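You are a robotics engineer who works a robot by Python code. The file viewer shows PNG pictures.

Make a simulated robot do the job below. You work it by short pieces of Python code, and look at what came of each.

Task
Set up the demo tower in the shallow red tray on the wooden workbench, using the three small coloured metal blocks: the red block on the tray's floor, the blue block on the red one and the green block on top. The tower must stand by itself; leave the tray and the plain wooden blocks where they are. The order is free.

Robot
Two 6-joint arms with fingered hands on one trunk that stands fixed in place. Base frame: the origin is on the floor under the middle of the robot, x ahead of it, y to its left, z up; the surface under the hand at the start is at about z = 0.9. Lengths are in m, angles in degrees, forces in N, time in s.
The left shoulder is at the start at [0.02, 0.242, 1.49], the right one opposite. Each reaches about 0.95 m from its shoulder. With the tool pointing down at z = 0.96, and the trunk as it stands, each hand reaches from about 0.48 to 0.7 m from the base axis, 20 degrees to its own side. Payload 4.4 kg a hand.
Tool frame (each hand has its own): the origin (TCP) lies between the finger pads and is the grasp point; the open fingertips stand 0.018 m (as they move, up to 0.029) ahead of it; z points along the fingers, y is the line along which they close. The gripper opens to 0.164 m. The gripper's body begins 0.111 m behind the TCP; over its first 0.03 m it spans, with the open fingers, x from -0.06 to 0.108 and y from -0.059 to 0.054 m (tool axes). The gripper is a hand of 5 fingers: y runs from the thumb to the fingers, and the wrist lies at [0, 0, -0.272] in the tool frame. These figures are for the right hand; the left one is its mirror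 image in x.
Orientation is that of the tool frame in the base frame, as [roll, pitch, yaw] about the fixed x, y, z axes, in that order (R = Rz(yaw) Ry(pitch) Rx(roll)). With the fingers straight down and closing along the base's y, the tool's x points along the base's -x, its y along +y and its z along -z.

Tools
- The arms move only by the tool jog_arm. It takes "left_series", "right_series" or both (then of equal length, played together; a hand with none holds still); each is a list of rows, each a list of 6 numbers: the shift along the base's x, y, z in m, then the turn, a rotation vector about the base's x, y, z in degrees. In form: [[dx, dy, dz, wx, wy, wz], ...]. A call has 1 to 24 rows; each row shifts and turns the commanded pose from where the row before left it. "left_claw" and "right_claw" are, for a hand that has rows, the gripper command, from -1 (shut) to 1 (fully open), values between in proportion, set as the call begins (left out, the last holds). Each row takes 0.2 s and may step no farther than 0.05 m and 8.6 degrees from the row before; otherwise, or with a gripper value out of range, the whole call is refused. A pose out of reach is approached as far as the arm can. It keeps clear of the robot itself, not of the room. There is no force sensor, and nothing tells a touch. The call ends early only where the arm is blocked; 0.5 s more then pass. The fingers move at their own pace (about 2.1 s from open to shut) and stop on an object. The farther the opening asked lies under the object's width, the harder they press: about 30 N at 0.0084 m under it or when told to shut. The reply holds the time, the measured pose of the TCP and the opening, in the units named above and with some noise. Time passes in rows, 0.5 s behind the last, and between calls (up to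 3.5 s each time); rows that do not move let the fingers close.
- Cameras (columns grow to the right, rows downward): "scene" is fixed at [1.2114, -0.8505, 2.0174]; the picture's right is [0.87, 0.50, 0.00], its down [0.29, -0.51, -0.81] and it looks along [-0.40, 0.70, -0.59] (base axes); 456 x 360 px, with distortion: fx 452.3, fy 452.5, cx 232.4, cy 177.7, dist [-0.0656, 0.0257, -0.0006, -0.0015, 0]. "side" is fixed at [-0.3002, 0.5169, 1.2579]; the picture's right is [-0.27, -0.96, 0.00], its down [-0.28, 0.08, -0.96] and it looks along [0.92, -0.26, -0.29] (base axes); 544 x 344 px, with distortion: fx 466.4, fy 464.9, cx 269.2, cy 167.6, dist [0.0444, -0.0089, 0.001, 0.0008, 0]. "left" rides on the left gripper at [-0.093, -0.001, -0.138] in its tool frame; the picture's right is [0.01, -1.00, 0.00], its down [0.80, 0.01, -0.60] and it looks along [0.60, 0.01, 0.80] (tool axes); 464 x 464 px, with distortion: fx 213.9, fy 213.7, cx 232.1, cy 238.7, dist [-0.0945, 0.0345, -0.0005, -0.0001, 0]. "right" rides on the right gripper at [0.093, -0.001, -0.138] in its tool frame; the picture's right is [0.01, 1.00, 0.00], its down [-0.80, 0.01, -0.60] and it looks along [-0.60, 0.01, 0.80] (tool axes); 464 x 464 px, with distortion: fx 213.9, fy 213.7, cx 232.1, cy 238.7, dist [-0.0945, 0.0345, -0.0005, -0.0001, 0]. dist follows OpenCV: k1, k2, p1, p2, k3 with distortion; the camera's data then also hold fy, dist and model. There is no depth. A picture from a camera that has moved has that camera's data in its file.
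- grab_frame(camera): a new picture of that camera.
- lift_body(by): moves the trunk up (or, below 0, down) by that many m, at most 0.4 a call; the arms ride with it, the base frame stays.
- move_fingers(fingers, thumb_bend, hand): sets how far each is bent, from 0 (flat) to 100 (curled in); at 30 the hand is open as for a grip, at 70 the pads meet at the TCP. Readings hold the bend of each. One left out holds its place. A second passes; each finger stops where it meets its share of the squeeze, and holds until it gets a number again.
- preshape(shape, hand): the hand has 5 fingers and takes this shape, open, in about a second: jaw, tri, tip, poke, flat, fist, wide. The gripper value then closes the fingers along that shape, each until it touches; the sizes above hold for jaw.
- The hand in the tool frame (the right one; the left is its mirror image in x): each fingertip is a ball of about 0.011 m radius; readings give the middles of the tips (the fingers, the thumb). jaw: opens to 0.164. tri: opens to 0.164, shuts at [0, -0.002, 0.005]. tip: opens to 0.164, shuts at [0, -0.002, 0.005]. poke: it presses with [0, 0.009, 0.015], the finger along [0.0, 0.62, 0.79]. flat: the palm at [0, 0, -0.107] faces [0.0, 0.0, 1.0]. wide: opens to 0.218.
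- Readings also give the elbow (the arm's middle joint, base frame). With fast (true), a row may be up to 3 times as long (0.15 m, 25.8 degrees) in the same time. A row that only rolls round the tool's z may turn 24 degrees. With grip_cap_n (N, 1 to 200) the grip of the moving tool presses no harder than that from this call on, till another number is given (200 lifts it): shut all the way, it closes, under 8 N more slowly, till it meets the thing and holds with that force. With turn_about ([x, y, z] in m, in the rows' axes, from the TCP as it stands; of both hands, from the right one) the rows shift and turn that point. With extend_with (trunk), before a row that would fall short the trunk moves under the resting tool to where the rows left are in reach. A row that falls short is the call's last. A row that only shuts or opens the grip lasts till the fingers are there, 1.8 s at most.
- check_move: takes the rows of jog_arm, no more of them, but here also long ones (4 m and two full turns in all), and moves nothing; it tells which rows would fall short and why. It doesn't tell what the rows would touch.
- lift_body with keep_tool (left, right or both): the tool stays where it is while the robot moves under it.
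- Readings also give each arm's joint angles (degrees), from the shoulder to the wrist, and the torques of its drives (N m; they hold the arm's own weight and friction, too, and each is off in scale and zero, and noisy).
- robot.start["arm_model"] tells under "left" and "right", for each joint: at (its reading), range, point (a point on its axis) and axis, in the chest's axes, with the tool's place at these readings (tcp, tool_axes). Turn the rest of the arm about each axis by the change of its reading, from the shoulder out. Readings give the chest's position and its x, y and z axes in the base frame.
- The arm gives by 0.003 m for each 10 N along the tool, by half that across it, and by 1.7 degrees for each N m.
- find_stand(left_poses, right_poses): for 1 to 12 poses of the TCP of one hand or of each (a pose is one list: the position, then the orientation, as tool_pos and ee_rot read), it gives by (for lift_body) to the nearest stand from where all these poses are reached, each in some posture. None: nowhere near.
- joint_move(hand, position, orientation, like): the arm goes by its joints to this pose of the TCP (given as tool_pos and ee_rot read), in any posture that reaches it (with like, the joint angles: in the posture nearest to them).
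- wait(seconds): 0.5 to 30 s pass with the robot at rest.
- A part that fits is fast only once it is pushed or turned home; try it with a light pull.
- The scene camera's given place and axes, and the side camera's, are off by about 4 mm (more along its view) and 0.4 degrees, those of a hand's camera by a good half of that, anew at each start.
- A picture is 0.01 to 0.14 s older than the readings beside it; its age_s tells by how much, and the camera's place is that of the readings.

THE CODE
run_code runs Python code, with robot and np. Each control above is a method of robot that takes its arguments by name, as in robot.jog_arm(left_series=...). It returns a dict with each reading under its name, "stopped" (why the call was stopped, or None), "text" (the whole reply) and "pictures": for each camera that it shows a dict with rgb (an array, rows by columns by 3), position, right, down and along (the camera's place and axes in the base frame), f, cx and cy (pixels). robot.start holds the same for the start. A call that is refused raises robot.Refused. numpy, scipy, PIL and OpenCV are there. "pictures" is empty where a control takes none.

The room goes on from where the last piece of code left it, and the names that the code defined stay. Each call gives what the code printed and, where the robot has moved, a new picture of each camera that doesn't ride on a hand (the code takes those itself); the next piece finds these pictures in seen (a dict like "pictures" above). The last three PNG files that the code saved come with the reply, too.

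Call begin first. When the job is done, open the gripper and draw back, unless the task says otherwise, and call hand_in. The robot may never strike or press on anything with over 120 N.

Request:
begin()

```text
The code runs in /workdir/runs/start0.
t: 0.0
left_tool_pos: [0.3364, 0.4094, 1.1135]
left_ee_rot: [-180.0, -0.1, 180.0]
left_opening: 0.1641
left_shape: jaw
left_bend: [30.0, 30.0]
left_fingertips: [[-0.043, 0.0923, 0.0058], [-0.0139, 0.0937, 0.0062], [0.0144, 0.0924, 0.0059], [0.0438, 0.0933, 0.006], [-0.0002, -0.0973, 0.0025]]
left_joint angles: [-1.0, 59.4, 0.0, 125.9, -116.3, 106.5, -58.6]
left_joint torques: [11.9, 20.54, -1.72, 2.54, -0.15, 0.04, -0.2]
left_elbow: [0.0444, 0.5453, 1.309]
right_tool_pos: [0.6218, 0.0273, 1.1967]
right_ee_rot: [180.0, -0.1, 179.9]
right_opening: 0.1638
right_shape: jaw
right_bend: [30.0, 30.0]
right_fingertips: [[0.0431, 0.0923, 0.0075], [0.014, 0.0933, 0.0071], [-0.0133, 0.0932, 0.0062], [-0.043, 0.093, 0.0077], [0.0003, -0.0973, 0.0042]]
right_joint angles: [65.7, -10.0, 0.0, 55.3, 5.4, -115.8, -62.8]
right_joint torques: [23.86, 0.88, 0.91, 6.78, -0.08, -0.01, 0.23]
right_elbow: [0.3405, -0.1129, 1.3577]
trunk travel left (down, up): [-0.742, 0.0]
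chest position: [0.0076, 0.0055, 1.4878]
chest axes: [[1.0, 0.0002, -0.0049], [-0.0002, 1.0, -0.0037], [0.0049, 0.0037, 1.0]]
at 0 s; pictures: scene, side
```

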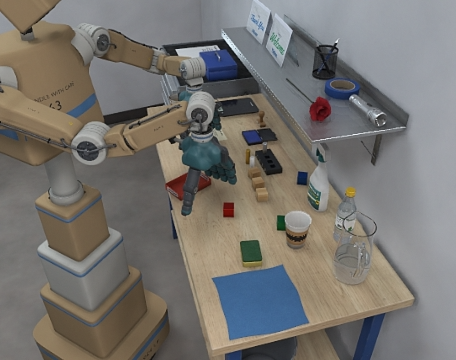

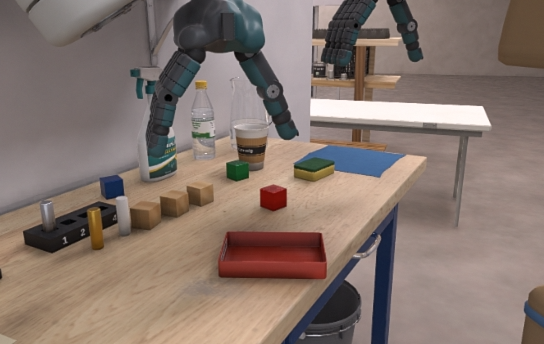

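```python
from PIL import Image
import cv2, json
print(robot.start.keys())
print(robot.start['arm_model'])
P={}
for c in ['scene','side','left','right']:
    r=robot.grab_frame(camera=c)
    p=r['pictures'][c]; P[c]=p
    print(c,{k:v for k,v in p.items() if k!='rgb'})
def save(img,name,s=2):
    Image.fromarray(cv2.resize(img,None,fx=s,fy=s,interpolation=cv2.INTER_CUBIC)).save(name)
save(P['scene']['rgb'],'scene.png',3)
save(P['side']['rgb'],'side.png',2.5)
save(P['right']['rgb'],'right.png',2)
```

```text
dict_keys(['stopped', 'text', 't', 'left_tool_pos', 'left_ee_rot', 'left_opening', 'left_shape', 'left_bend', 'left_fingertips', 'left_joint angles', 'left_joint torques', 'left_elbow', 'right_tool_pos', 'right_ee_rot', 'right_opening', 'right_shape', 'right_bend', 'right_fingertips', 'right_joint angles', 'right_joint torques', 'right_elbow', 'trunk travel left (down, up)', 'chest position', 'chest axes', 'pictures', 'arm_model'])
{'left': {'at': [-1.0, 59.4, 0.0, 125.88, -116.33, 106.46, -58.61], 'range': [[-66.0, 170.0], [-23.0, 147.0], [0.0, 0.0], [2.0, 144.0], [-164.0, 164.0], [-115.0, 115.0], [-172.0, 172.0]], 'point': [[0.0115, 0.1649, 0.0018], [0.0111, 0.2368, 0.002], [0.01, 0.3283, -0.0516], [0.0384, 0.542, -0.1772], [0.1414, 0.5113, -0.16], [0.3226, 0.4, -0.0961], [0.3231, 0.4003, -0.1511]], 'axis': [[0.0017, -0.9542, -0.2991], [0.9999, 0.0052, -0.011], [0.0, 0.0, 0.0], [-0.0068, -0.5059, -0.8625], [-0.8161, 0.5013, -0.2876], [0.521, 0.8535, 0.0095], [-0.0088, -0.0058, 0.9999]], 'slides': [False, False, False, False, False, False, False], 'tcp': [0.325, 0.4016, -0.3681], 'tool_axes': [[-1.0, 0.0003, -0.0088], [0.0002, 1.0, 0.0058], [0.0088, 0.0058, -0.9999]]}, 'right': {'at': [65.72, -9.95, 0.0, 55.29, 5.41, -115.84, -62.84], 'range': [[-66.0, 170.0], [-23.0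, 147.0], [0.0, 0.0], [2.0, 144.0], [-164.0, 164.0], [-115.0, 115.0], [-172.0, 172.0]], 'point': [[0.0115, -0.176, 0.0005], [0.0308, -0.2443, 0.0123], [0.1172, -0.2093, -0.0384], [0.3311, -0.1196, -0.1299], [0.4279, -0.0735, -0.1108], [0.6049, 0.0167, -0.0118], [0.6054, 0.0171, -0.0668]], 'axis': [[-0.0017, -0.9564, 0.292], [-0.4062, -0.2661, -0.8742], [0.0, 0.0, 0.0], [0.4153, -0.9059, 0.0828], [0.7974, 0.4064, 0.446], [0.4548, -0.8906, -0.0017], [0.0093, 0.0066, -0.9999]], 'slides': [False, False, False, False, False, False, False], 'tcp': [0.6075, 0.0185, -0.2838], 'tool_axes': [[-1.0, 0.0019, -0.0093], [0.0019, 1.0, 0.0066], [0.0093, 0.0066, -0.9999]]}}
scene {'position': array([ 1.2114, -0.8505,  2.0174]), 'right': array([0.8681, 0.4963, 0.    ]), 'down': array([ 0.2927, -0.512 , -0.8076]), 'along': array([-0.4008,  0.7011, -0.5898]), 'f': 452.3, 'cx': 232.4, 'cy': 177.7, 'fy': 452.5, 'dist': array([-0.0656,  0.0257, -0.0006, -0.0015,  0.    ]), 'model': 'radial', 'age_s': 0.081}
side {'position': array([-0.3002,  0.5169,  1.2579]), 'right': array([-0.2708, -0.9626,  0.    ]), 'down': array([-0.2781,  0.0783, -0.9574]), 'along': array([ 0.9216, -0.2593, -0.2889]), 'f': 466.4, 'cx': 269.2, 'cy': 167.6, 'fy': 464.9, 'dist': array([ 0.0444, -0.0089,  0.001 ,  0.0008,  0.    ]), 'model': 'radial', 'age_s': 0.086}
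left {'position': array([0.4317, 0.4092, 1.252 ]), 'right': array([-0.0128, -0.9999,  0.001 ]), 'down': array([-0.7999,  0.0108,  0.5999]), 'along': array([-0.5999,  0.0069, -0.8   ]), 'f': 213.9, 'cx': 232.1, 'cy': 238.7, 'fy': 213.7, 'dist': array([-0.0945,  0.0345, -0.0005, -0.0001,  0.    ]), 'model': 'radial', 'age_s': 0.045}
right {'position': array([0.5287, 0.026 , 1.3358]), 'right': array([-9.800e-03,  9.999e-01,  1.000e-04]), 'down': array([0.8014, 0.0078, 0.5979]), 'along': array([ 0.5979,  0.006 , -0.8015]), 'f': 213.9, 'cx': 232.1, 'cy': 238.7, 'fy': 213.7, 'dist': array([-0.0945,  0.0345, -0.0005, -0.0001,  0.    ]), 'model': 'radial', 'age_s': 0.04}
at 0 s; pictures: scene.png, side.png, right.png
```

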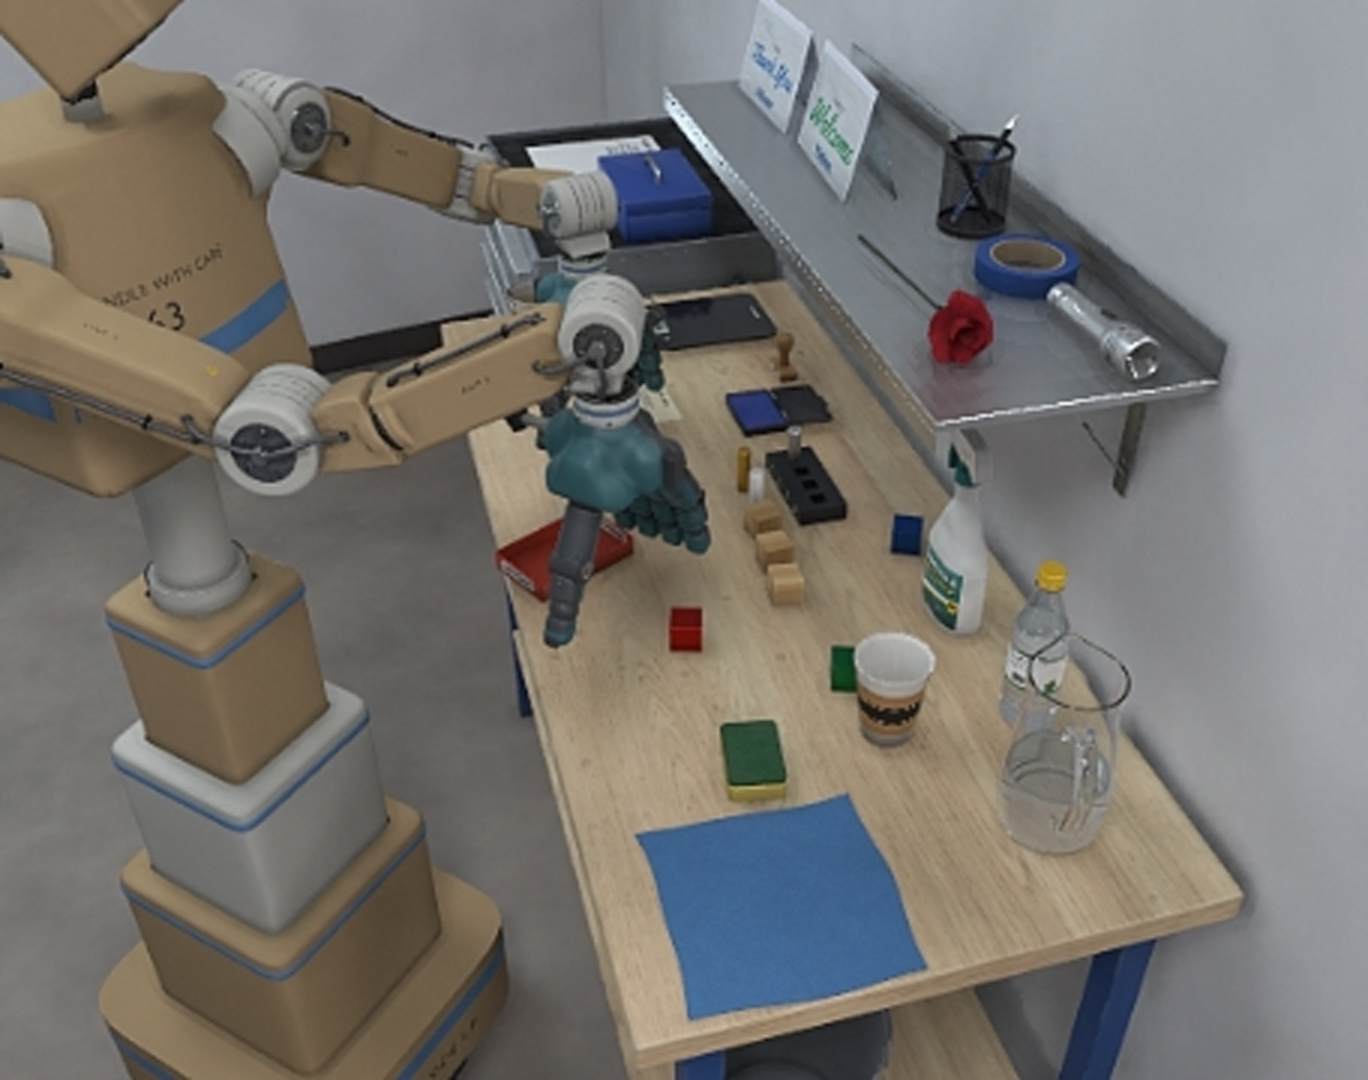

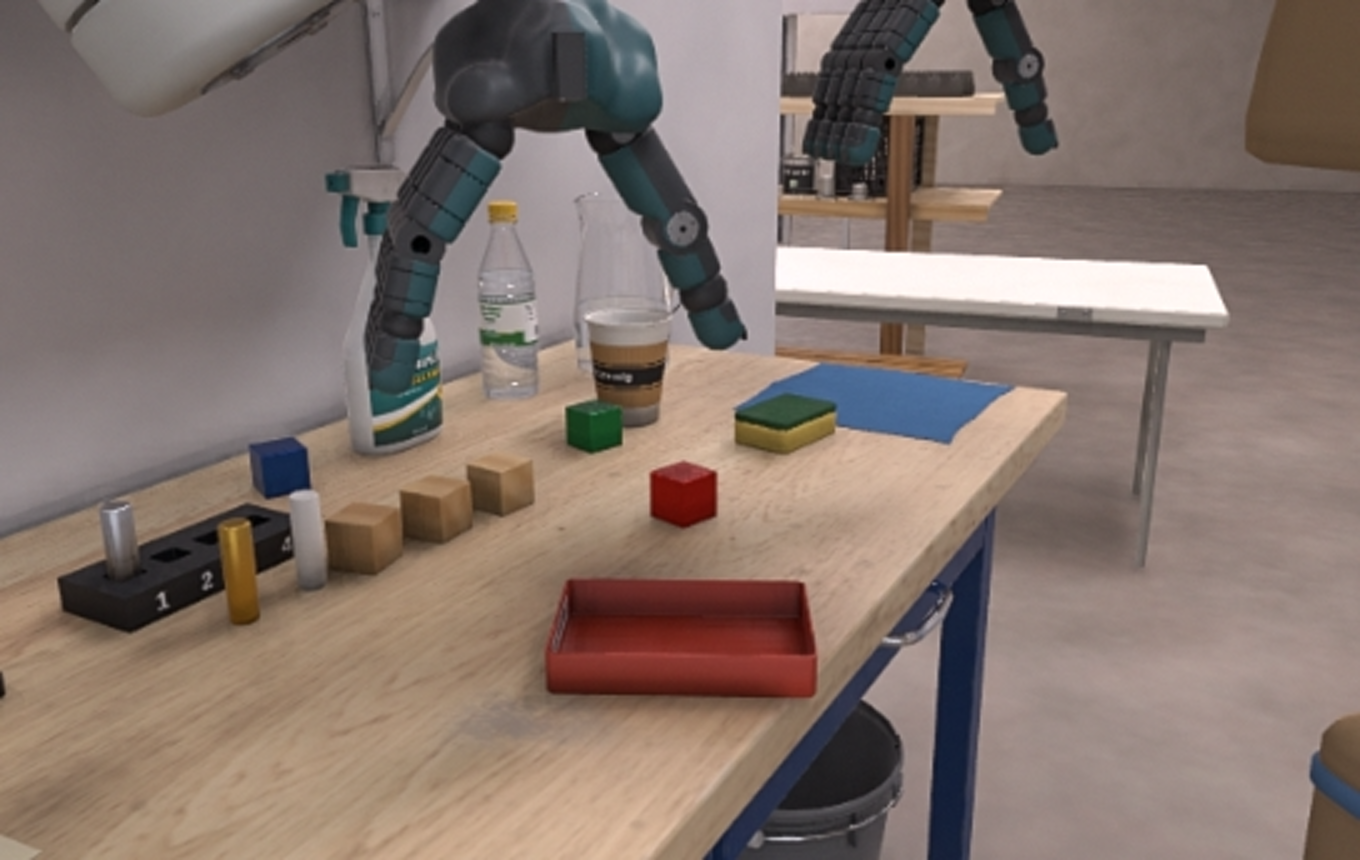

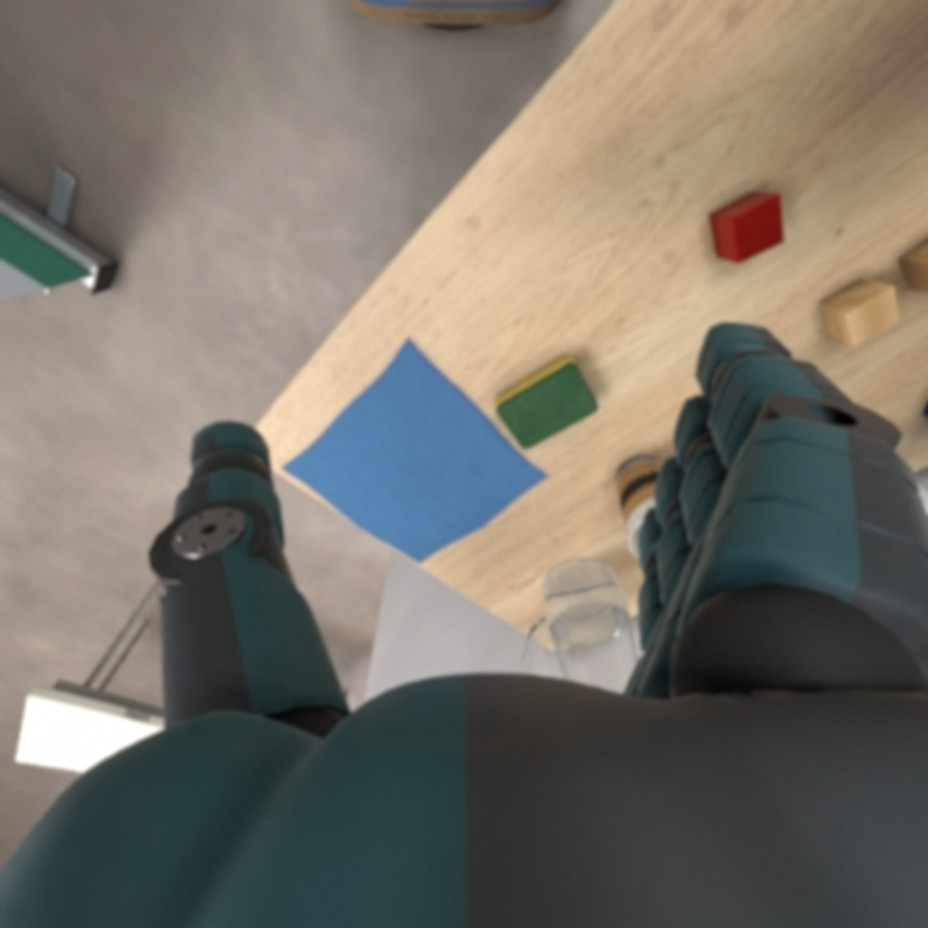

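```python
def Kof(p): return np.array([[p['f'],0,p['cx']],[0,p['fy'],p['cy']],[0,0,1.]])
def Rof(p): return np.array([p['right'],p['down'],p['along']])
def ray(p,u,v):
    n=cv2.undistortPoints(np.array([[[u,v]]],float),Kof(p),np.array(p['dist'],float))[0,0]
    d=Rof(p).T@np.array([n[0],n[1],1.]); return np.array(p['position']),d/np.linalg.norm(d)
def onz(p,u,v,z):
    o,d=ray(p,u,v); return o+d*(z-o[2])/d[2]
def proj(p,X):
    X=np.atleast_2d(np.array(X,float)); Xc=(X-p['position'])@Rof(p).T
    uv,_=cv2.projectPoints(Xc,np.zeros(3),np.zeros(3),Kof(p),np.array(p['dist'],float)); return uv[:,0]
def tri(*rs):
    A=np.zeros((3,3));b=np.zeros(3)
    for o,d in rs:
        M=np.eye(3)-np.outer(d,d);A+=M;b+=M@o
    X=np.linalg.solve(A,b)
    return X,[float(np.linalg.norm(np.cross(X-o,d))) for o,d in rs]
def U(x,s): return (x+0.5)/s-0.5
np.set_printoptions(precision=4,suppress=True)
sc,sd,rt=P['scene'],P['side'],P['right']
for n,a,b in [('red',(686,629),(684,493)),('blue',(907,534),(280,467)),('green',(846,668),(594,426)),('w1',(786,583),(501,484)),('w2',(774,552),(436,509)),('w3',(763,521),(364,538)),
   ('spraybase',(953,615),(396,438)),('cup top',(894,660),(628,317)),('cap',(1051,572),(502,206)),('tablecorner',(640,1050),(1067,392)),('sprayhead',(957,440),(365,175))]:
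    print(n,tri(ray(sc,U(a[0],3),U(a[1],3)),ray(sd,U(b[0],2.5),U(b[1],2.5))))
save(P['left']['rgb'],'left.png',2)
```

```text
red (array([0.5559, 0.2667, 0.9258]), [0.0007886325120583078, 0.000788632512058159])
blue (array([0.7176, 0.5864, 0.9261]), [0.0013385540539220852, 0.0013385540539218644])
green (array([0.7596, 0.2987, 0.9257]), [0.0002650318073659734, 0.00026503180736584377])
w1 (array([0.6223, 0.4083, 0.9258]), [0.0013551231101479046, 0.0013551231101479114])
w2 (array([0.5774, 0.4639, 0.9249]), [0.00039471130822404986, 0.000394711308223969])
w3 (array([0.5316, 0.5197, 0.925 ]), [0.0003568421260602038, 0.00035684212606037217])
spraybase (array([0.829 , 0.482 , 0.9069]), [0.0019043342695312384, 0.0019043342695313661])
cup top (array([0.8374, 0.2447, 1.0145]), [0.0007957263600699578, 0.0007957263600695866])
cap (array([0.9677, 0.3513, 1.1161]), [0.00022323984375637558, 0.00022323984375652485])
tablecorner (array([ 0.8083, -0.2547,  0.9062]), [0.0011797426830922873, 0.001179742683091962])
sprayhead (array([0.8011, 0.4915, 1.1618]), [0.004666525990910073, 0.004666525990909762])
at 0 s; pictures: left.png
```

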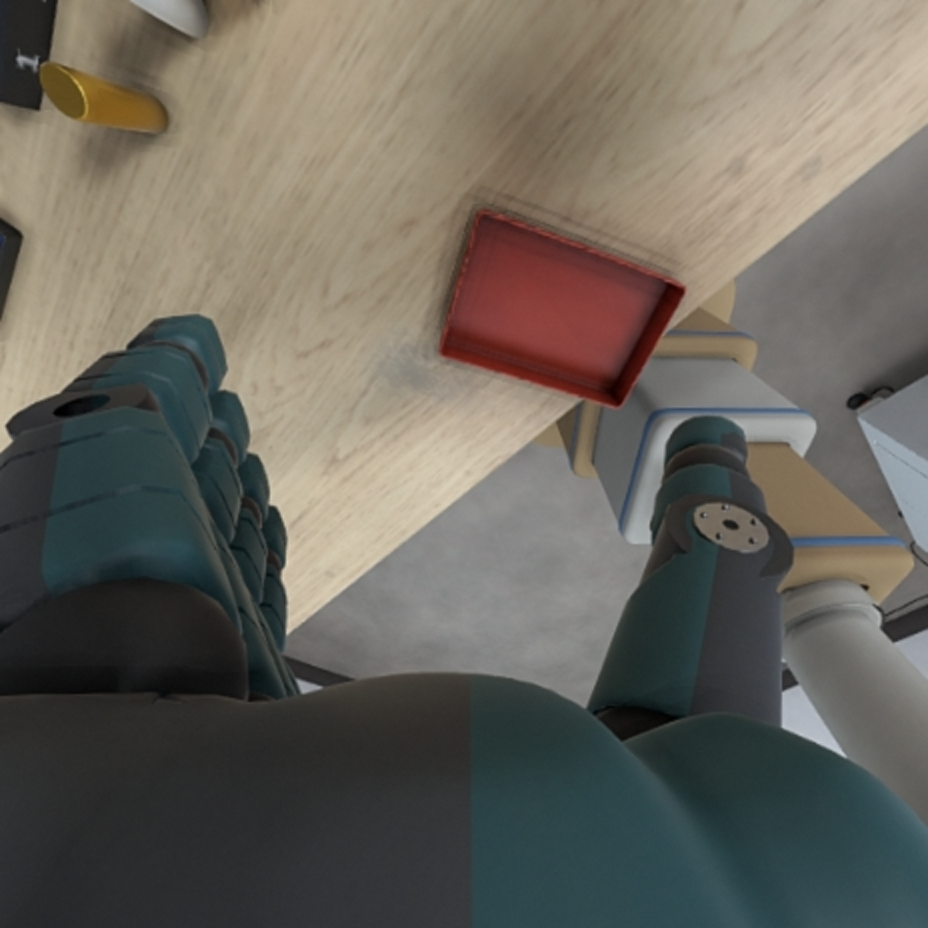

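```python
lf=P['left']
zt=0.906
print('table front',onz(sc,U(640,3),U(1050,3),zt),onz(sc,U(445,3),U(325,3),zt),'back',onz(sc,U(1242,3),U(895,3),zt),onz(sc,U(785,3),U(282,3),zt))
# tray rim corners
for n,a,b in [('c1',(480,210),(568,581)),('c2',(685,287),(806,582)),('c3',(620,407),(816,657)),('c4',(440,353),(548,654))]:
    print(n,tri(ray(lf,U(a[0],2),U(a[1],2)),ray(sd,U(b[0],2.5),U(b[1],2.5))))
# shelf
for z in [1.2,1.25,1.3,1.35,1.4]:
    print(z,onz(sc,U(940,3),U(425,3),z),onz(sc,U(667,3),U(92,3),z),onz(sc,U(1222,3),U(378,3),z))
print('bracket bottom',tri(ray(sc,U(1120,3),U(492,3)),ray(sd,U(385,2.5),U(165,2.5))))
for h in ['left','right']:
  for nm,pos in [('red',[0.556,0.267,0.93]),('blue',[0.718,0.586,0.93]),('green',[0.76,0.3,0.93]),('tray',[0.34,0.33,0.93])]:
    for yaw in [90,135,180,225,270]:
        r=robot.find_stand(**{h+'_poses':[pos+[180,0,yaw]]})
        print(h,nm,yaw,r['text'][:160].replace('\n',' '))
```

```text
table front [ 0.8089 -0.2536  0.906 ] [-0.2426  0.7921  0.906 ] back [1.2555 0.2017 0.906 ] [0.2009 1.2441 0.906 ]
c1 (array([0.4087, 0.3951, 0.9288]), [0.004073038658931406, 0.004073038658931304])
c2 (array([0.3601, 0.2443, 0.9289]), [0.004529788532722785, 0.004529788532722864])
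c3 (array([0.2624, 0.276 , 0.9298]), [0.002990406123112636, 0.0029904061231126717])
c4 (array([0.311 , 0.4255, 0.9295]), [0.004171165500189295, 0.004171165500189275])
1.2 [0.7921 0.4441 1.2   ] [-0.0874  1.305   1.2   ] [1.0537 0.7226 1.2   ]
1.25 [0.8177 0.365  1.25  ] [-0.0079  1.1731  1.25  ] [1.0634 0.6264 1.25  ]
1.3 [0.8434 0.2858 1.3   ] [0.0715 1.0413 1.3   ] [1.073  0.5301 1.3   ]
1.35 [0.869  0.2066 1.35  ] [0.151  0.9094 1.35  ] [1.0826 0.4339 1.35  ]
1.4 [0.8947 0.1274 1.4   ] [0.2304 0.7776 1.4   ] [1.0923 0.3377 1.4   ]
bracket bottom (array([1.0022, 0.4698, 1.1606]), [0.002044775773880204, 0.0020447757738802316])
left red 90 by: -0.1
left red 135 by: -0.1
left red 180 by: -0.1
left red 225 by: -0.1
left red 270 by: -0.1
left blue 90 by: None
left blue 135 by: None
left blue 180 by: None
left blue 225 by: None
left blue 270 by: None
left green 90 by: None
left green 135 by: None
left green 180 by: None
left green 225 by: None
left green 270 by: None
left tray 90 by: 0.0
left tray 135 by: 0.0
left tray 180 by: 0.0
left tray 225 by: 0.0
left tray 270 by: 0.0
right red 90 by: None
right red 135 by: None
right red 180 by: None
right red 225 by: None
right red 270 by: None
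right blue 90 by: None
right blue 135 by: None
right blue 180 by: None
right blue 225 by: None
right blue 270 by: None
right green 90 by: None
right green 135 by: None
right green 180 by: None
right green 225 by: None
right green 270 by: None
right tray 90 by: None
right tray 135 by: None
right tray 180 by: None
right tray 225 by: None
right tray 270 by: None
at 0 s; pictures: scene, side
```

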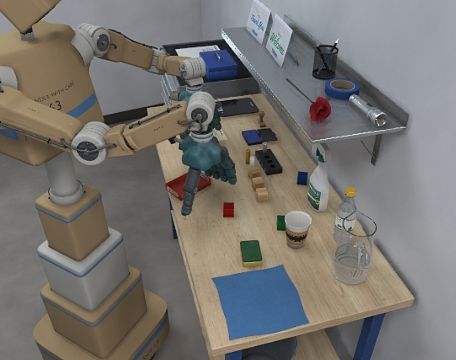

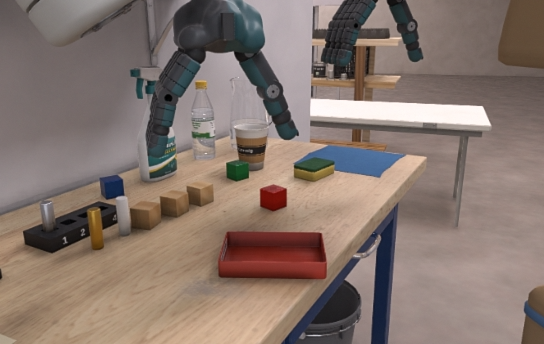

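```python
from scipy.spatial.transform import Rotation as Rot
def show(r,h='left'):
    print('t',r['t'],'stopped',r['stopped'],'pos',r[h+'_tool_pos'],'rot',r[h+'_ee_rot'],'open',r[h+'_opening'],'bend',r.get(h+'_bend'))
    print('   tips',np.array(r[h+'_fingertips']).tolist()); print('   q',r[h+'_joint angles'],'tau',r[h+'_joint torques'],'elbow',r[h+'_elbow'])
def grab(c): return robot.grab_frame(camera=c)['pictures'][c]
ims=[]
Z=[[0]*6]
for shape in ['tri','tip']:
    r=robot.preshape(shape=shape,hand='left'); print(shape); show(r)
    row=[]
    for c in [0.0,-0.5]:
        r=robot.jog_arm(left_series=Z,left_claw=c); show(r)
    a=grab('side')['rgb'][0:200,120:340]; b=grab('left')['rgb']
    ims.append(np.hstack([cv2.resize(a,(510,464),interpolation=cv2.INTER_CUBIC),b]))
save(np.vstack(ims),'shapes.png',1.2)
```

```text
tri
t 0.9 stopped None pos [0.3363, 0.4092, 1.1135] rot [-179.9, -0.2, 180.0] open 0.1641 bend [30.0, 30.0]
   tips [[-0.043, 0.0923, 0.0058], [-0.0139, 0.0937, 0.0062], [0.0144, 0.0924, 0.0059], [0.0438, 0.0933, 0.006], [-0.0002, -0.0973, 0.0025]]
   q [-1.0, 59.4, 0.0, 125.8, -116.2, 106.4, -58.6] tau [11.81, 20.5, -1.79, 2.35, -0.13, -0.07, -0.21] elbow [0.0444, 0.5453, 1.309]
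t 4.0 stopped None pos [0.3366, 0.4089, 1.1153] rot [-179.9, -0.2, 180.0] open 0.082 bend [50.0, 50.0]
   tips [[-0.0432, 0.0523, 0.0065], [-0.0142, 0.052, 0.0073], [0.0141, 0.052, 0.0072], [0.0429, 0.0512, 0.0067], [0.0001, -0.0552, 0.0045]]
   q [-1.1, 60.0, 0.0, 126.3, -115.7, 106.3, -58.1] tau [11.21, 21.15, -1.71, 2.38, -0.06, -0.19, -0.16] elbow [0.0466, 0.5503, 1.3105]
t 5.5 stopped None pos [0.3366, 0.409, 1.1152] rot [-179.9, -0.2, 180.0] open 0.0402 bend [61.0, 60.0]
   tips [[-0.0437, 0.0307, 0.0049], [-0.0136, 0.031, 0.0055], [0.0134, 0.0307, 0.0054], [0.0427, 0.0313, 0.0062], [-0.0002, -0.0324, 0.0029]]
   q [-1.1, 60.0, 0.0, 126.3, -115.7, 106.3, -58.1] tau [11.76, 20.43, -1.77, 2.35, -0.07, -0.09, -0.19] elbow [0.0463, 0.5486, 1.3126]
tip
t 6.4 stopped None pos [0.3366, 0.4091, 1.1152] rot [-180.0, -0.2, 180.0] open 0.1624 bend [33.0, 27.0]
   tips [[-0.0426, 0.0883, 0.0081], [-0.0138, 0.0882, 0.0087], [0.0137, 0.0882, 0.0084], [0.0427, 0.0879, 0.0084], [-0.0003, -0.0925, 0.0053]]
   q [-1.1, 60.0, 0.0, 126.3, -115.7, 106.3, -58.1] tau [12.2, 20.09, -1.7, 2.33, -0.08, -0.01, -0.18] elbow [0.0463, 0.5486, 1.3126]
t 8.9 stopped None pos [0.3366, 0.409, 1.1152] rot [-179.9, -0.2, 180.0] open 0.082 bend [50.0, 51.0]
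   tips [[-0.0422, 0.0518, 0.0073], [-0.0141, 0.0518, 0.0071], [0.0139, 0.0527, 0.0074], [0.0431, 0.0514, 0.0062], [0.0001, -0.0556, 0.0037]]
   q [-1.1, 60.0, 0.0, 126.3, -115.7, 106.3, -58.1] tau [11.88, 20.41, -1.77, 2.22, -0.07, -0.1, -0.19] elbow [0.0463, 0.5486, 1.3126]
t 10.6 stopped None pos [0.3366, 0.409, 1.1152] rot [-179.9, -0.2, 180.0] open 0.0398 bend [60.0, 60.0]
   tips [[-0.0429, 0.0319, 0.0068], [-0.0137, 0.0317, 0.0075], [0.0144, 0.0324, 0.0067], [0.0433, 0.0325, 0.0061], [-0.0003, -0.0334, 0.0032]]
   q [-1.1, 60.0, 0.0, 126.3, -115.7, 106.3, -58.1] tau [11.71, 20.49, -1.79, 2.26, -0.03, -0.16, -0.2] elbow [0.0453, 0.5486, 1.3094]
at 11 s; pictures: scene, side, shapes.png
```

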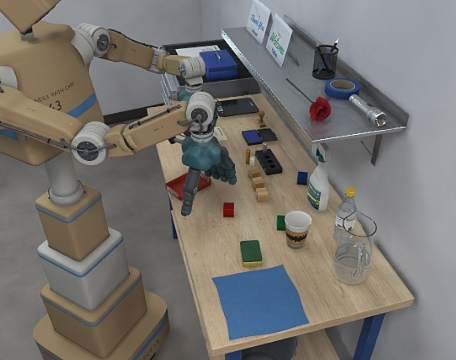

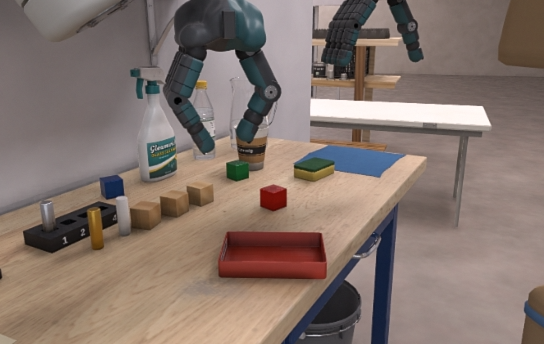

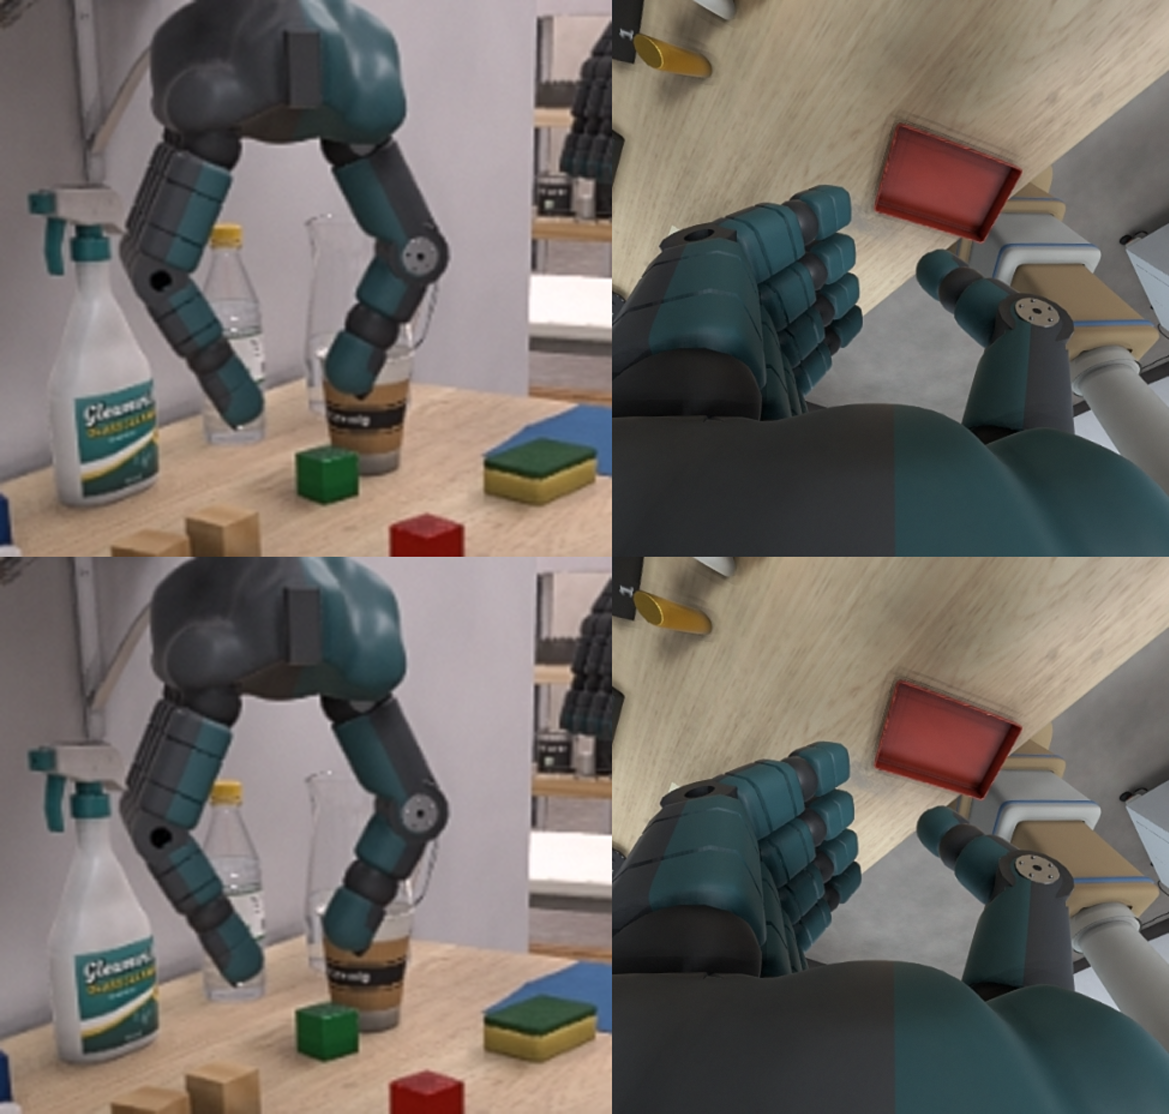

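```python
r=robot.preshape(shape='jaw',hand='left')
def avg(c,n=6):
    ps=[grab(c) for i in range(n)]
    p=dict(ps[-1]); p['rgb']=np.mean([q['rgb'].astype(float) for q in ps],0).round().astype(np.uint8); return p
SC=avg('scene'); SD=avg('side')
def cube(x,y,zb,yaw,s,sz=None):
    sz=sz or s
    c,sn=np.cos(np.radians(yaw)),np.sin(np.radians(yaw))
    return np.array([[x+c*a-sn*b,y+sn*a+c*b,zb+h] for h in (0,sz) for a,b in [(-s/2,-s/2),(s/2,-s/2),(s/2,s/2),(-s/2,s/2)]])
E=[(0,1),(1,2),(2,3),(3,0),(4,5),(5,6),(6,7),(7,4),(0,4),(1,5),(2,6),(3,7)]
def crop(p,X,half=22,S=10,cubes=(),pts=(),gamma=1.0):
    u,v=proj(p,X)[0]; u0,v0=int(round(u))-half,int(round(v))-half
    M=np.array([[S,0,(-u0+0.5)*S-0.5],[0,S,(-v0+0.5)*S-0.5]],float)
    im=cv2.warpAffine(p['rgb'],M,(2*half*S,2*half*S),flags=cv2.INTER_CUBIC)
    if gamma!=1: im=(255*(im/255.)**gamma).astype(np.uint8)
    f=lambda Y:(proj(p,Y)@M[:,:2].T+M[:,2])
    for C in cubes:
        q=f(C)
        for a,b in E: cv2.line(im,tuple(int(t) for t in q[a]),tuple(int(t) for t in q[b]),(255,255,0),1,cv2.LINE_AA)
    for Y in pts:
        cv2.circle(im,tuple(int(t) for t in f(Y)[0]),3,(255,0,255),-1)
    return im
B={'red':[0.5559,0.2667],'blue':[0.7176,0.5864],'green':[0.7596,0.2987]}
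rows=[]
for p in (SC,SD):
    rows.append(np.hstack([crop(p,B[k]+[0.926],gamma=0.6) for k in B]))
save(np.vstack(rows),'blocks.png',1)
```

```text
at 12 s; pictures: scene, side, blocks.png
```

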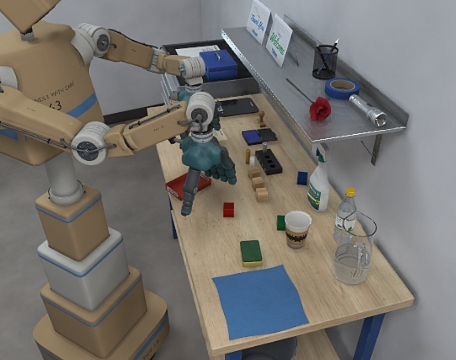

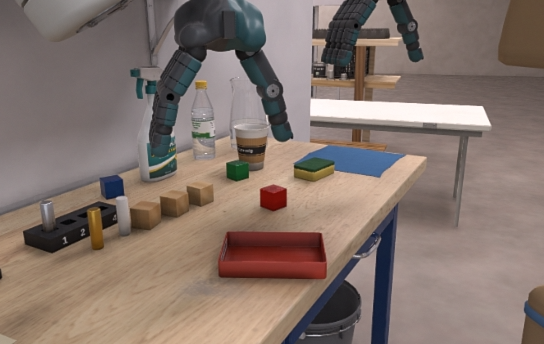

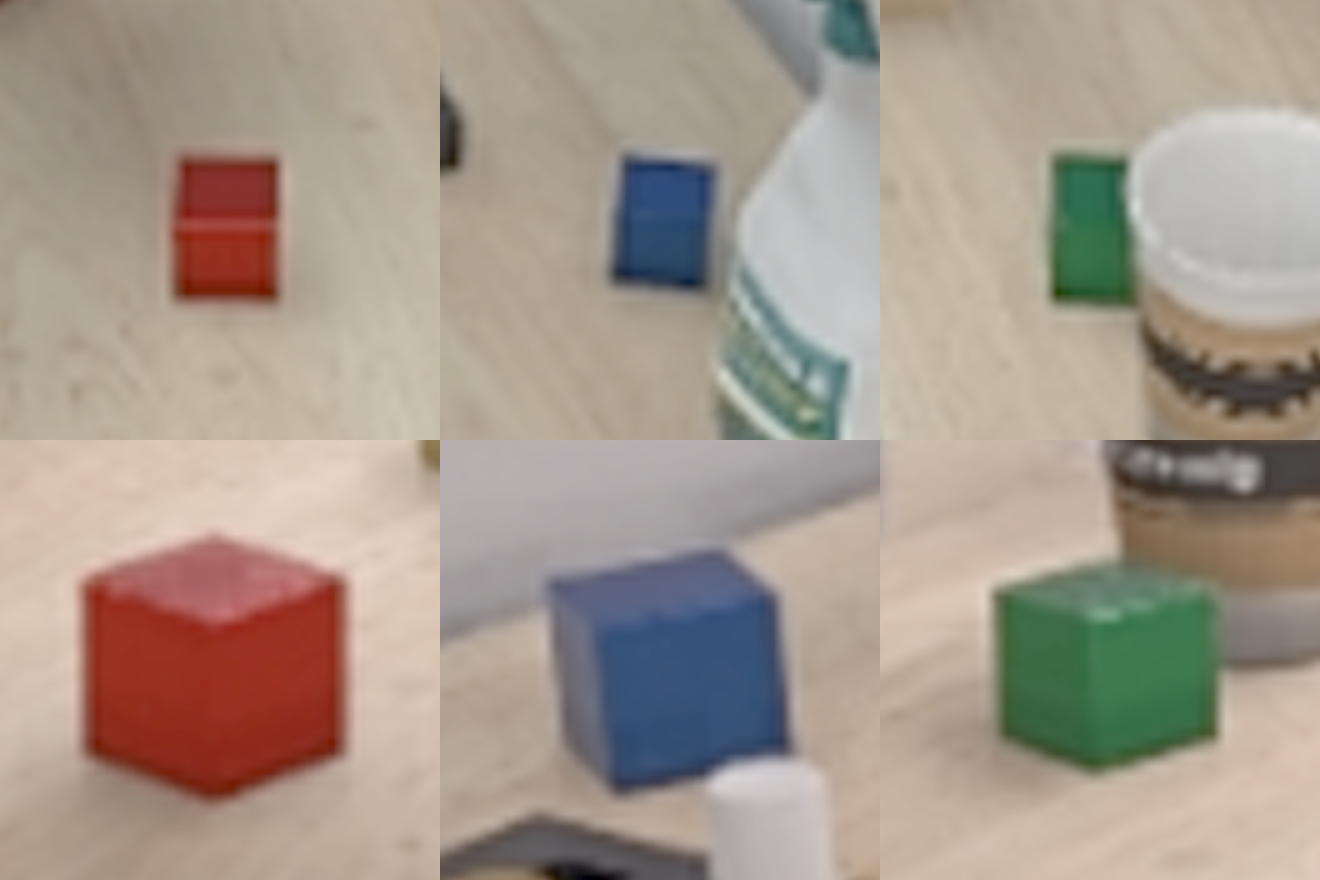

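```python
from scipy.optimize import least_squares
def uncrop(p,X,pts,half=22,S=10,off=(0,0)):
    u,v=proj(p,X)[0]; u0,v0=int(round(u))-half,int(round(v))-half
    return np.array([[(a-off[0]+0.5)/S-0.5+u0,(b-off[1]+0.5)/S-0.5+v0] for a,b in pts])
obs={'red':([(177,156),(279,157),(280,300),(174,299),(174,225),(280,226)],[(83,582),(214,535),(347,580),(345,752),(213,803),(85,752),(215,625)]),
'blue':([(622,152),(718,163),(708,292),(612,283)],[(547,580),(722,548),(779,597),(793,752),(619,795),(565,738),(603,628)]),
'green':([(1053,153),(1052,303)],[(993,590),(1112,562),(1219,582),(1219,737),(1099,773),(999,739),(1098,615)])}
def fitcube(views,x0,y0,fix=None):
    best=None
    for yaw0 in range(0,90,15):
        def res(t):
            C=cube(t[0],t[1],t[2],t[3],t[4] if fix is None else fix); out=[]
            for p,uv in views:
                q=proj(p,C)
                for w in uv:
                    d=q-w; out+=list(d[np.argmin((d**2).sum(1))])
            return np.array(out)
        s=least_squares(res,[x0,y0,0.906,yaw0,0.04],x_scale=[.01,.01,.01,10,.01])
        if best is None or s.cost<best.cost: best=s
    return best.x,np.sqrt(2*best.cost/len(best.fun))
FB={}
for i,k in enumerate(B):
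    X=B[k]+[0.926]
    v=[(SC,uncrop(SC,X,obs[k][0],off=(440*i,0))),(SD,uncrop(SD,X,obs[k][1],off=(440*i,440)))]
    FB[k]=fitcube(v,*B[k]); print(k,FB[k])
AM=robot.start['arm_model']
def fk(h,q,chest=np.array([0.0076,0.0055,1.4878]),CA=np.array(robot.start['chest axes']).T):
    m=AM[h]; R=np.eye(3); t=np.zeros(3); pts=[]
    for i in range(7):
        p=np.array(m['point'][i]); a=np.array(m['axis'][i],float); pts.append(R@p+t)
        if np.linalg.norm(a)>0:
            Ri=Rot.from_rotvec(a/np.linalg.norm(a)*np.radians(q[i]-m['at'][i])).as_matrix()
            t=t+R@(p-Ri@p); R=R@Ri
    tcp=R@np.array(m['tcp'])+t; TA=R@np.array(m['tool_axes']).T
    return CA@tcp+chest,CA@TA,np.array(pts)@CA.T+chest
print(fk('left',AM['left']['at']))
def Rtool(head,tiltY,tiltX=0):
    # fingers down; tool +x (left hand: away from camera) ... heading = azimuth of tool -x ; lean about closing axis toward heading
    R0=Rot.from_euler('xyz',[180,0,180+head],degrees=True)
    return R0*Rot.from_euler('y',-tiltY,degrees=True)*Rot.from_euler('x',tiltX,degrees=True)
print(Rtool(0,20).as_matrix())
for k in ['blue','green']:
    x,y=FB[k][0][:2]; yaw=FB[k][0][3]%90
    for tl in [10,15,20,25,30,35,40]:
        out=[]
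        for R in (Rtool(yaw,tl),Rtool(yaw+180,-tl)):
            out.append(robot.find_stand(left_poses=[[x,y,0.935]+list(R.as_euler('xyz',degrees=True))])['text'][:80].replace('\n',' '))
        print(k,round(yaw,1),tl,out)
```

```text
red (array([ 0.5555,  0.2679,  0.9067, 29.0623,  0.0378]), np.float64(0.2794905141406672))
blue (array([ 0.7179,  0.5858,  0.9067, 20.1065,  0.0375]), np.float64(0.3147066713412078))
green (array([ 0.7611,  0.2988,  0.907 , 29.3604,  0.0382]), np.float64(0.22568873609920936))
(array([0.3307, 0.4058, 1.1166]), array([[-1.    ,  0.    ,  0.0039],
       [ 0.0001,  1.    ,  0.0021],
       [-0.0039,  0.0021, -1.    ]]), array([[0.0191, 0.1704, 1.4889],
       [0.0187, 0.2423, 1.4889],
       [0.0173, 0.3336, 1.4349],
       [0.045 , 0.5469, 1.3084],
       [0.1481, 0.5162, 1.3252],
       [0.3296, 0.4052, 1.3886],
       [0.3299, 0.4053, 1.3336]]))
[[-0.9397  0.      0.342 ]
 [ 0.      1.      0.    ]
 [-0.342   0.     -0.9397]]
blue 20.1 10 ['by: None', 'by: None']
blue 20.1 15 ['by: None', 'by: None']
blue 20.1 20 ['by: None', 'by: None']
blue 20.1 25 ['by: -0.4', 'by: None']
blue 20.1 30 ['by: -0.4', 'by: -0.4']
blue 20.1 35 ['by: -0.4', 'by: -0.4']
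blue 20.1 40 ['by: -0.4', 'by: -0.4']
green 29.4 10 ['by: None', 'by: None']
green 29.4 15 ['by: None', 'by: None']
green 29.4 20 ['by: -0.4', 'by: -0.4']
green 29.4 25 ['by: -0.4', 'by: -0.4']
green 29.4 30 ['by: -0.4', 'by: -0.4']
green 29.4 35 ['by: -0.4', 'by: -0.4']
green 29.4 40 ['by: -0.4', 'by: -0.4']
at 12 s; pictures: scene, side
```

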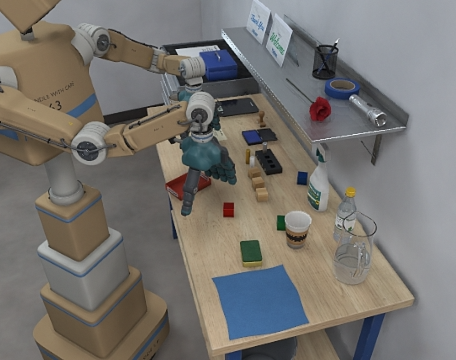

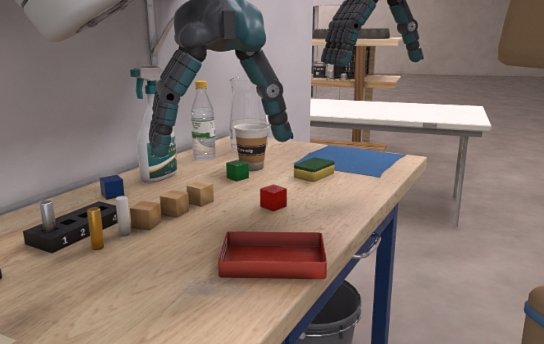

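```python
LAST={'r':r}
def state():
    r=robot.wait(seconds=0.5); LAST['r']=r; return r
def pose(r,h='left'): return np.array(r[h+'_tool_pos']),Rot.from_euler('xyz',r[h+'_ee_rot'],degrees=True)
def rows_to(p0,R0,p1,R1,v=0.03,w=6.0,ease=True):
    d=np.array(p1,float)-p0; rv=np.degrees((R1*R0.inv()).as_rotvec())
    n=max(1,int(np.ceil(max(np.linalg.norm(d)/v,np.linalg.norm(rv)/w))))
    wts=[1.0]*n
    if ease and n>=2: wts=[0.4]+[1.0]*(n-1)+[0.45,0.15]
    wts=np.array(wts)/sum(wts)
    return [list(np.r_[d*k,rv*k]) for k in wts]
def goto(p1,R1=None,h='left',v=0.03,w=6.0,check=True,quiet=False,**kw):
    p0,R0=pose(LAST['r'],h)
    if R1 is None: R1=R0
    rows=rows_to(p0,R0,p1,R1,v,w)
    for i in range(0,len(rows),24):
        r=robot.jog_arm(**{h+'_series':rows[i:i+24]},**kw); LAST['r']=r
        if r['stopped']: print('STOPPED',r['stopped']); break
    p,R=pose(r,h)
    if not quiet: print('at',p,'err',p-np.array(p1),'roterr',np.degrees((R*R1.inv()).as_rotvec()).round(2),'open',r[h+'_opening'],'q',r[h+'_joint angles'],'elb',r[h+'_elbow'])
    return r
def chk(p1,R1=None,h='left'):
    p0,R0=pose(LAST['r'],h)
    if R1 is None: R1=R0
    d=np.array(p1,float)-p0; rv=np.degrees((R1*R0.inv()).as_rotvec())
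    return robot.check_move(**{h+'_series':[list(np.r_[d,rv]/8)]*8})['text']
r=state()
print(chk([0.40,-0.36,1.20],h='right'))
```

```text
right hand would fall short: row 1, 2, 3, 4, 5, 6, 7, 8 (row 1: joint 5 at its end (1 is at the shoulder); short by 0.051 m and 0.0 degrees; no clear posture reaches the last pose from here; it does with the tool turned by [15.0, 0.0, 0.0] degrees about the base axes; with extend_with the robot looks for a place from which the rows are in reach)
right fingertips at the last pose, as now bent (base frame): [[0.356, -0.268, 1.195], [0.385, -0.268, 1.195], [0.413, -0.268, 1.195], [0.442, -0.268, 1.195], [0.399, -0.457, 1.197]]
at 12 s; pictures: scene, side
```

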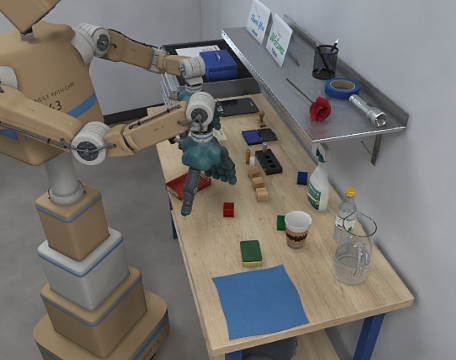

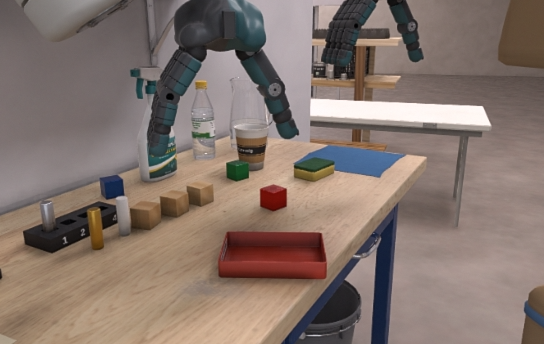

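```python
CH0=np.array([0.0076,0.0055,1.4878])
IDX=[0,1,3,4,5,6]
def ik(h,p,R,q0,dz=0.0,bounds=True):
    rg=np.array(AM[h]['range'])[IDX]
    ch=CH0+[0,0,dz]+np.array([0.005,0.003 if h=='left' else 0,-0.003])
    def full(x):
        q=np.zeros(7); q[IDX]=x; return q
    def res(x):
        t,A,_=fk(h,full(x),ch)
        return np.r_[(t-p)*100,(Rot.from_matrix(A)*R.inv()).as_rotvec()*30]
    x0=np.clip(np.array(q0)[IDX],rg[:,0]+.01,rg[:,1]-.01)
    s=least_squares(res,x0,bounds=(rg[:,0],rg[:,1]))
    q=full(s.x); return q,np.sqrt(2*s.cost),fk(h,q,ch)[2]
def simpath(h,wps,q0,n=6,verbose=True):
    q=np.array(q0); out=[]
    for (p0,R0,d0),(p1,R1,d1) in zip(wps[:-1],wps[1:]):
        rv=(R1*R0.inv()).as_rotvec(); worst=0
        for k in range(1,n+1):
            t=k/n; p=np.array(p0)*(1-t)+np.array(p1)*t; R=Rot.from_rotvec(rv*t)*R0
            qn,e,pts=ik(h,p,R,q,d0*(1-t)+d1*t); jump=np.abs(qn-q).max(); q=qn; worst=max(worst,e)
            out.append((p,R,q,pts))
            if verbose>1: print('   ',q.round(0),round(e,2),round(jump),pts[3])
        if verbose: print(np.array(p1),d1,'q',q.round(0),'worst',round(worst,2),'elbow',pts[3],'wrist',pts[5])
    return out
p0,R0=pose(r,'right')
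Rp=Rot.from_euler('y',-35,degrees=True)*R0
o=simpath('right',[(p0,R0,0),([0.66,-0.08,1.20],Rot.from_euler('y',-20,degrees=True)*R0,0),([0.55,-0.33,1.17],Rp,0)],r['right_joint angles'],verbose=2)
print(chk([0.66,-0.08,1.20],Rot.from_euler('y',-20,degrees=True)*R0,h='right'))
```

```text
[  64.   -9.    0.   59.    3. -115.  -65.] 0.22 3 [ 0.3403 -0.1206  1.3434]
    [  60.   -9.    0.   65.    1. -115.  -67.] 0.17 6 [ 0.334  -0.1289  1.3263]
    [  57.   -8.    0.   70.   -1. -115.  -69.] 0.0 5 [ 0.3276 -0.1374  1.3109]
    [  55.   -7.    0.   75.   -3. -114.  -71.] 0.0 5 [ 0.3215 -0.1462  1.2976]
    [  52.   -7.    0.   79.   -4. -112.  -73.] 0.0 4 [ 0.3154 -0.1556  1.2852]
    [  50.   -5.    0.   82.   -4. -110.  -75.] 0.0 4 [ 0.3092 -0.1656  1.2737]
[ 0.66 -0.08  1.2 ] 0 q [  50.   -5.    0.   82.   -4. -110.  -75.] worst 0.22 elbow [ 0.3092 -0.1656  1.2737] wrist [ 0.5678 -0.0795  1.4559]
    [  43.   -3.    0.   92.   -3. -112.  -78.] 0.0 10 [ 0.2891 -0.1898  1.2451]
    [  38.    1.    0.  101.   -1. -112.  -79.] 0.0 8 [ 0.2685 -0.2203  1.2218]
    [  32.    6.    0.  108.    4. -111.  -79.] 0.0 7 [ 0.246  -0.2593  1.2039]
    [  27.   13.    0.  114.   11. -109.  -78.] 0.0 7 [ 0.2193 -0.3078  1.1929]
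    [  21.   22.    0.  118.   20. -104.  -74.] 0.0 9 [ 0.1857 -0.3651  1.1921]
    [ 14.  33.   0. 121.  28. -97. -70.] 0.0 11 [ 0.1439 -0.4275  1.2063]
[ 0.55 -0.33  1.17] 0 q [ 14.  33.   0. 121.  28. -97. -70.] worst 0.0 elbow [ 0.1439 -0.4275  1.2063] wrist [ 0.3947 -0.3295  1.3933]
every row is in reach
right fingertips at the last pose, as now bent (base frame): [[0.621, 0.011, 1.18], [0.648, 0.011, 1.19], [0.675, 0.011, 1.2], [0.702, 0.011, 1.21], [0.66, -0.178, 1.198]]
at 12 s; pictures: scene, side
```

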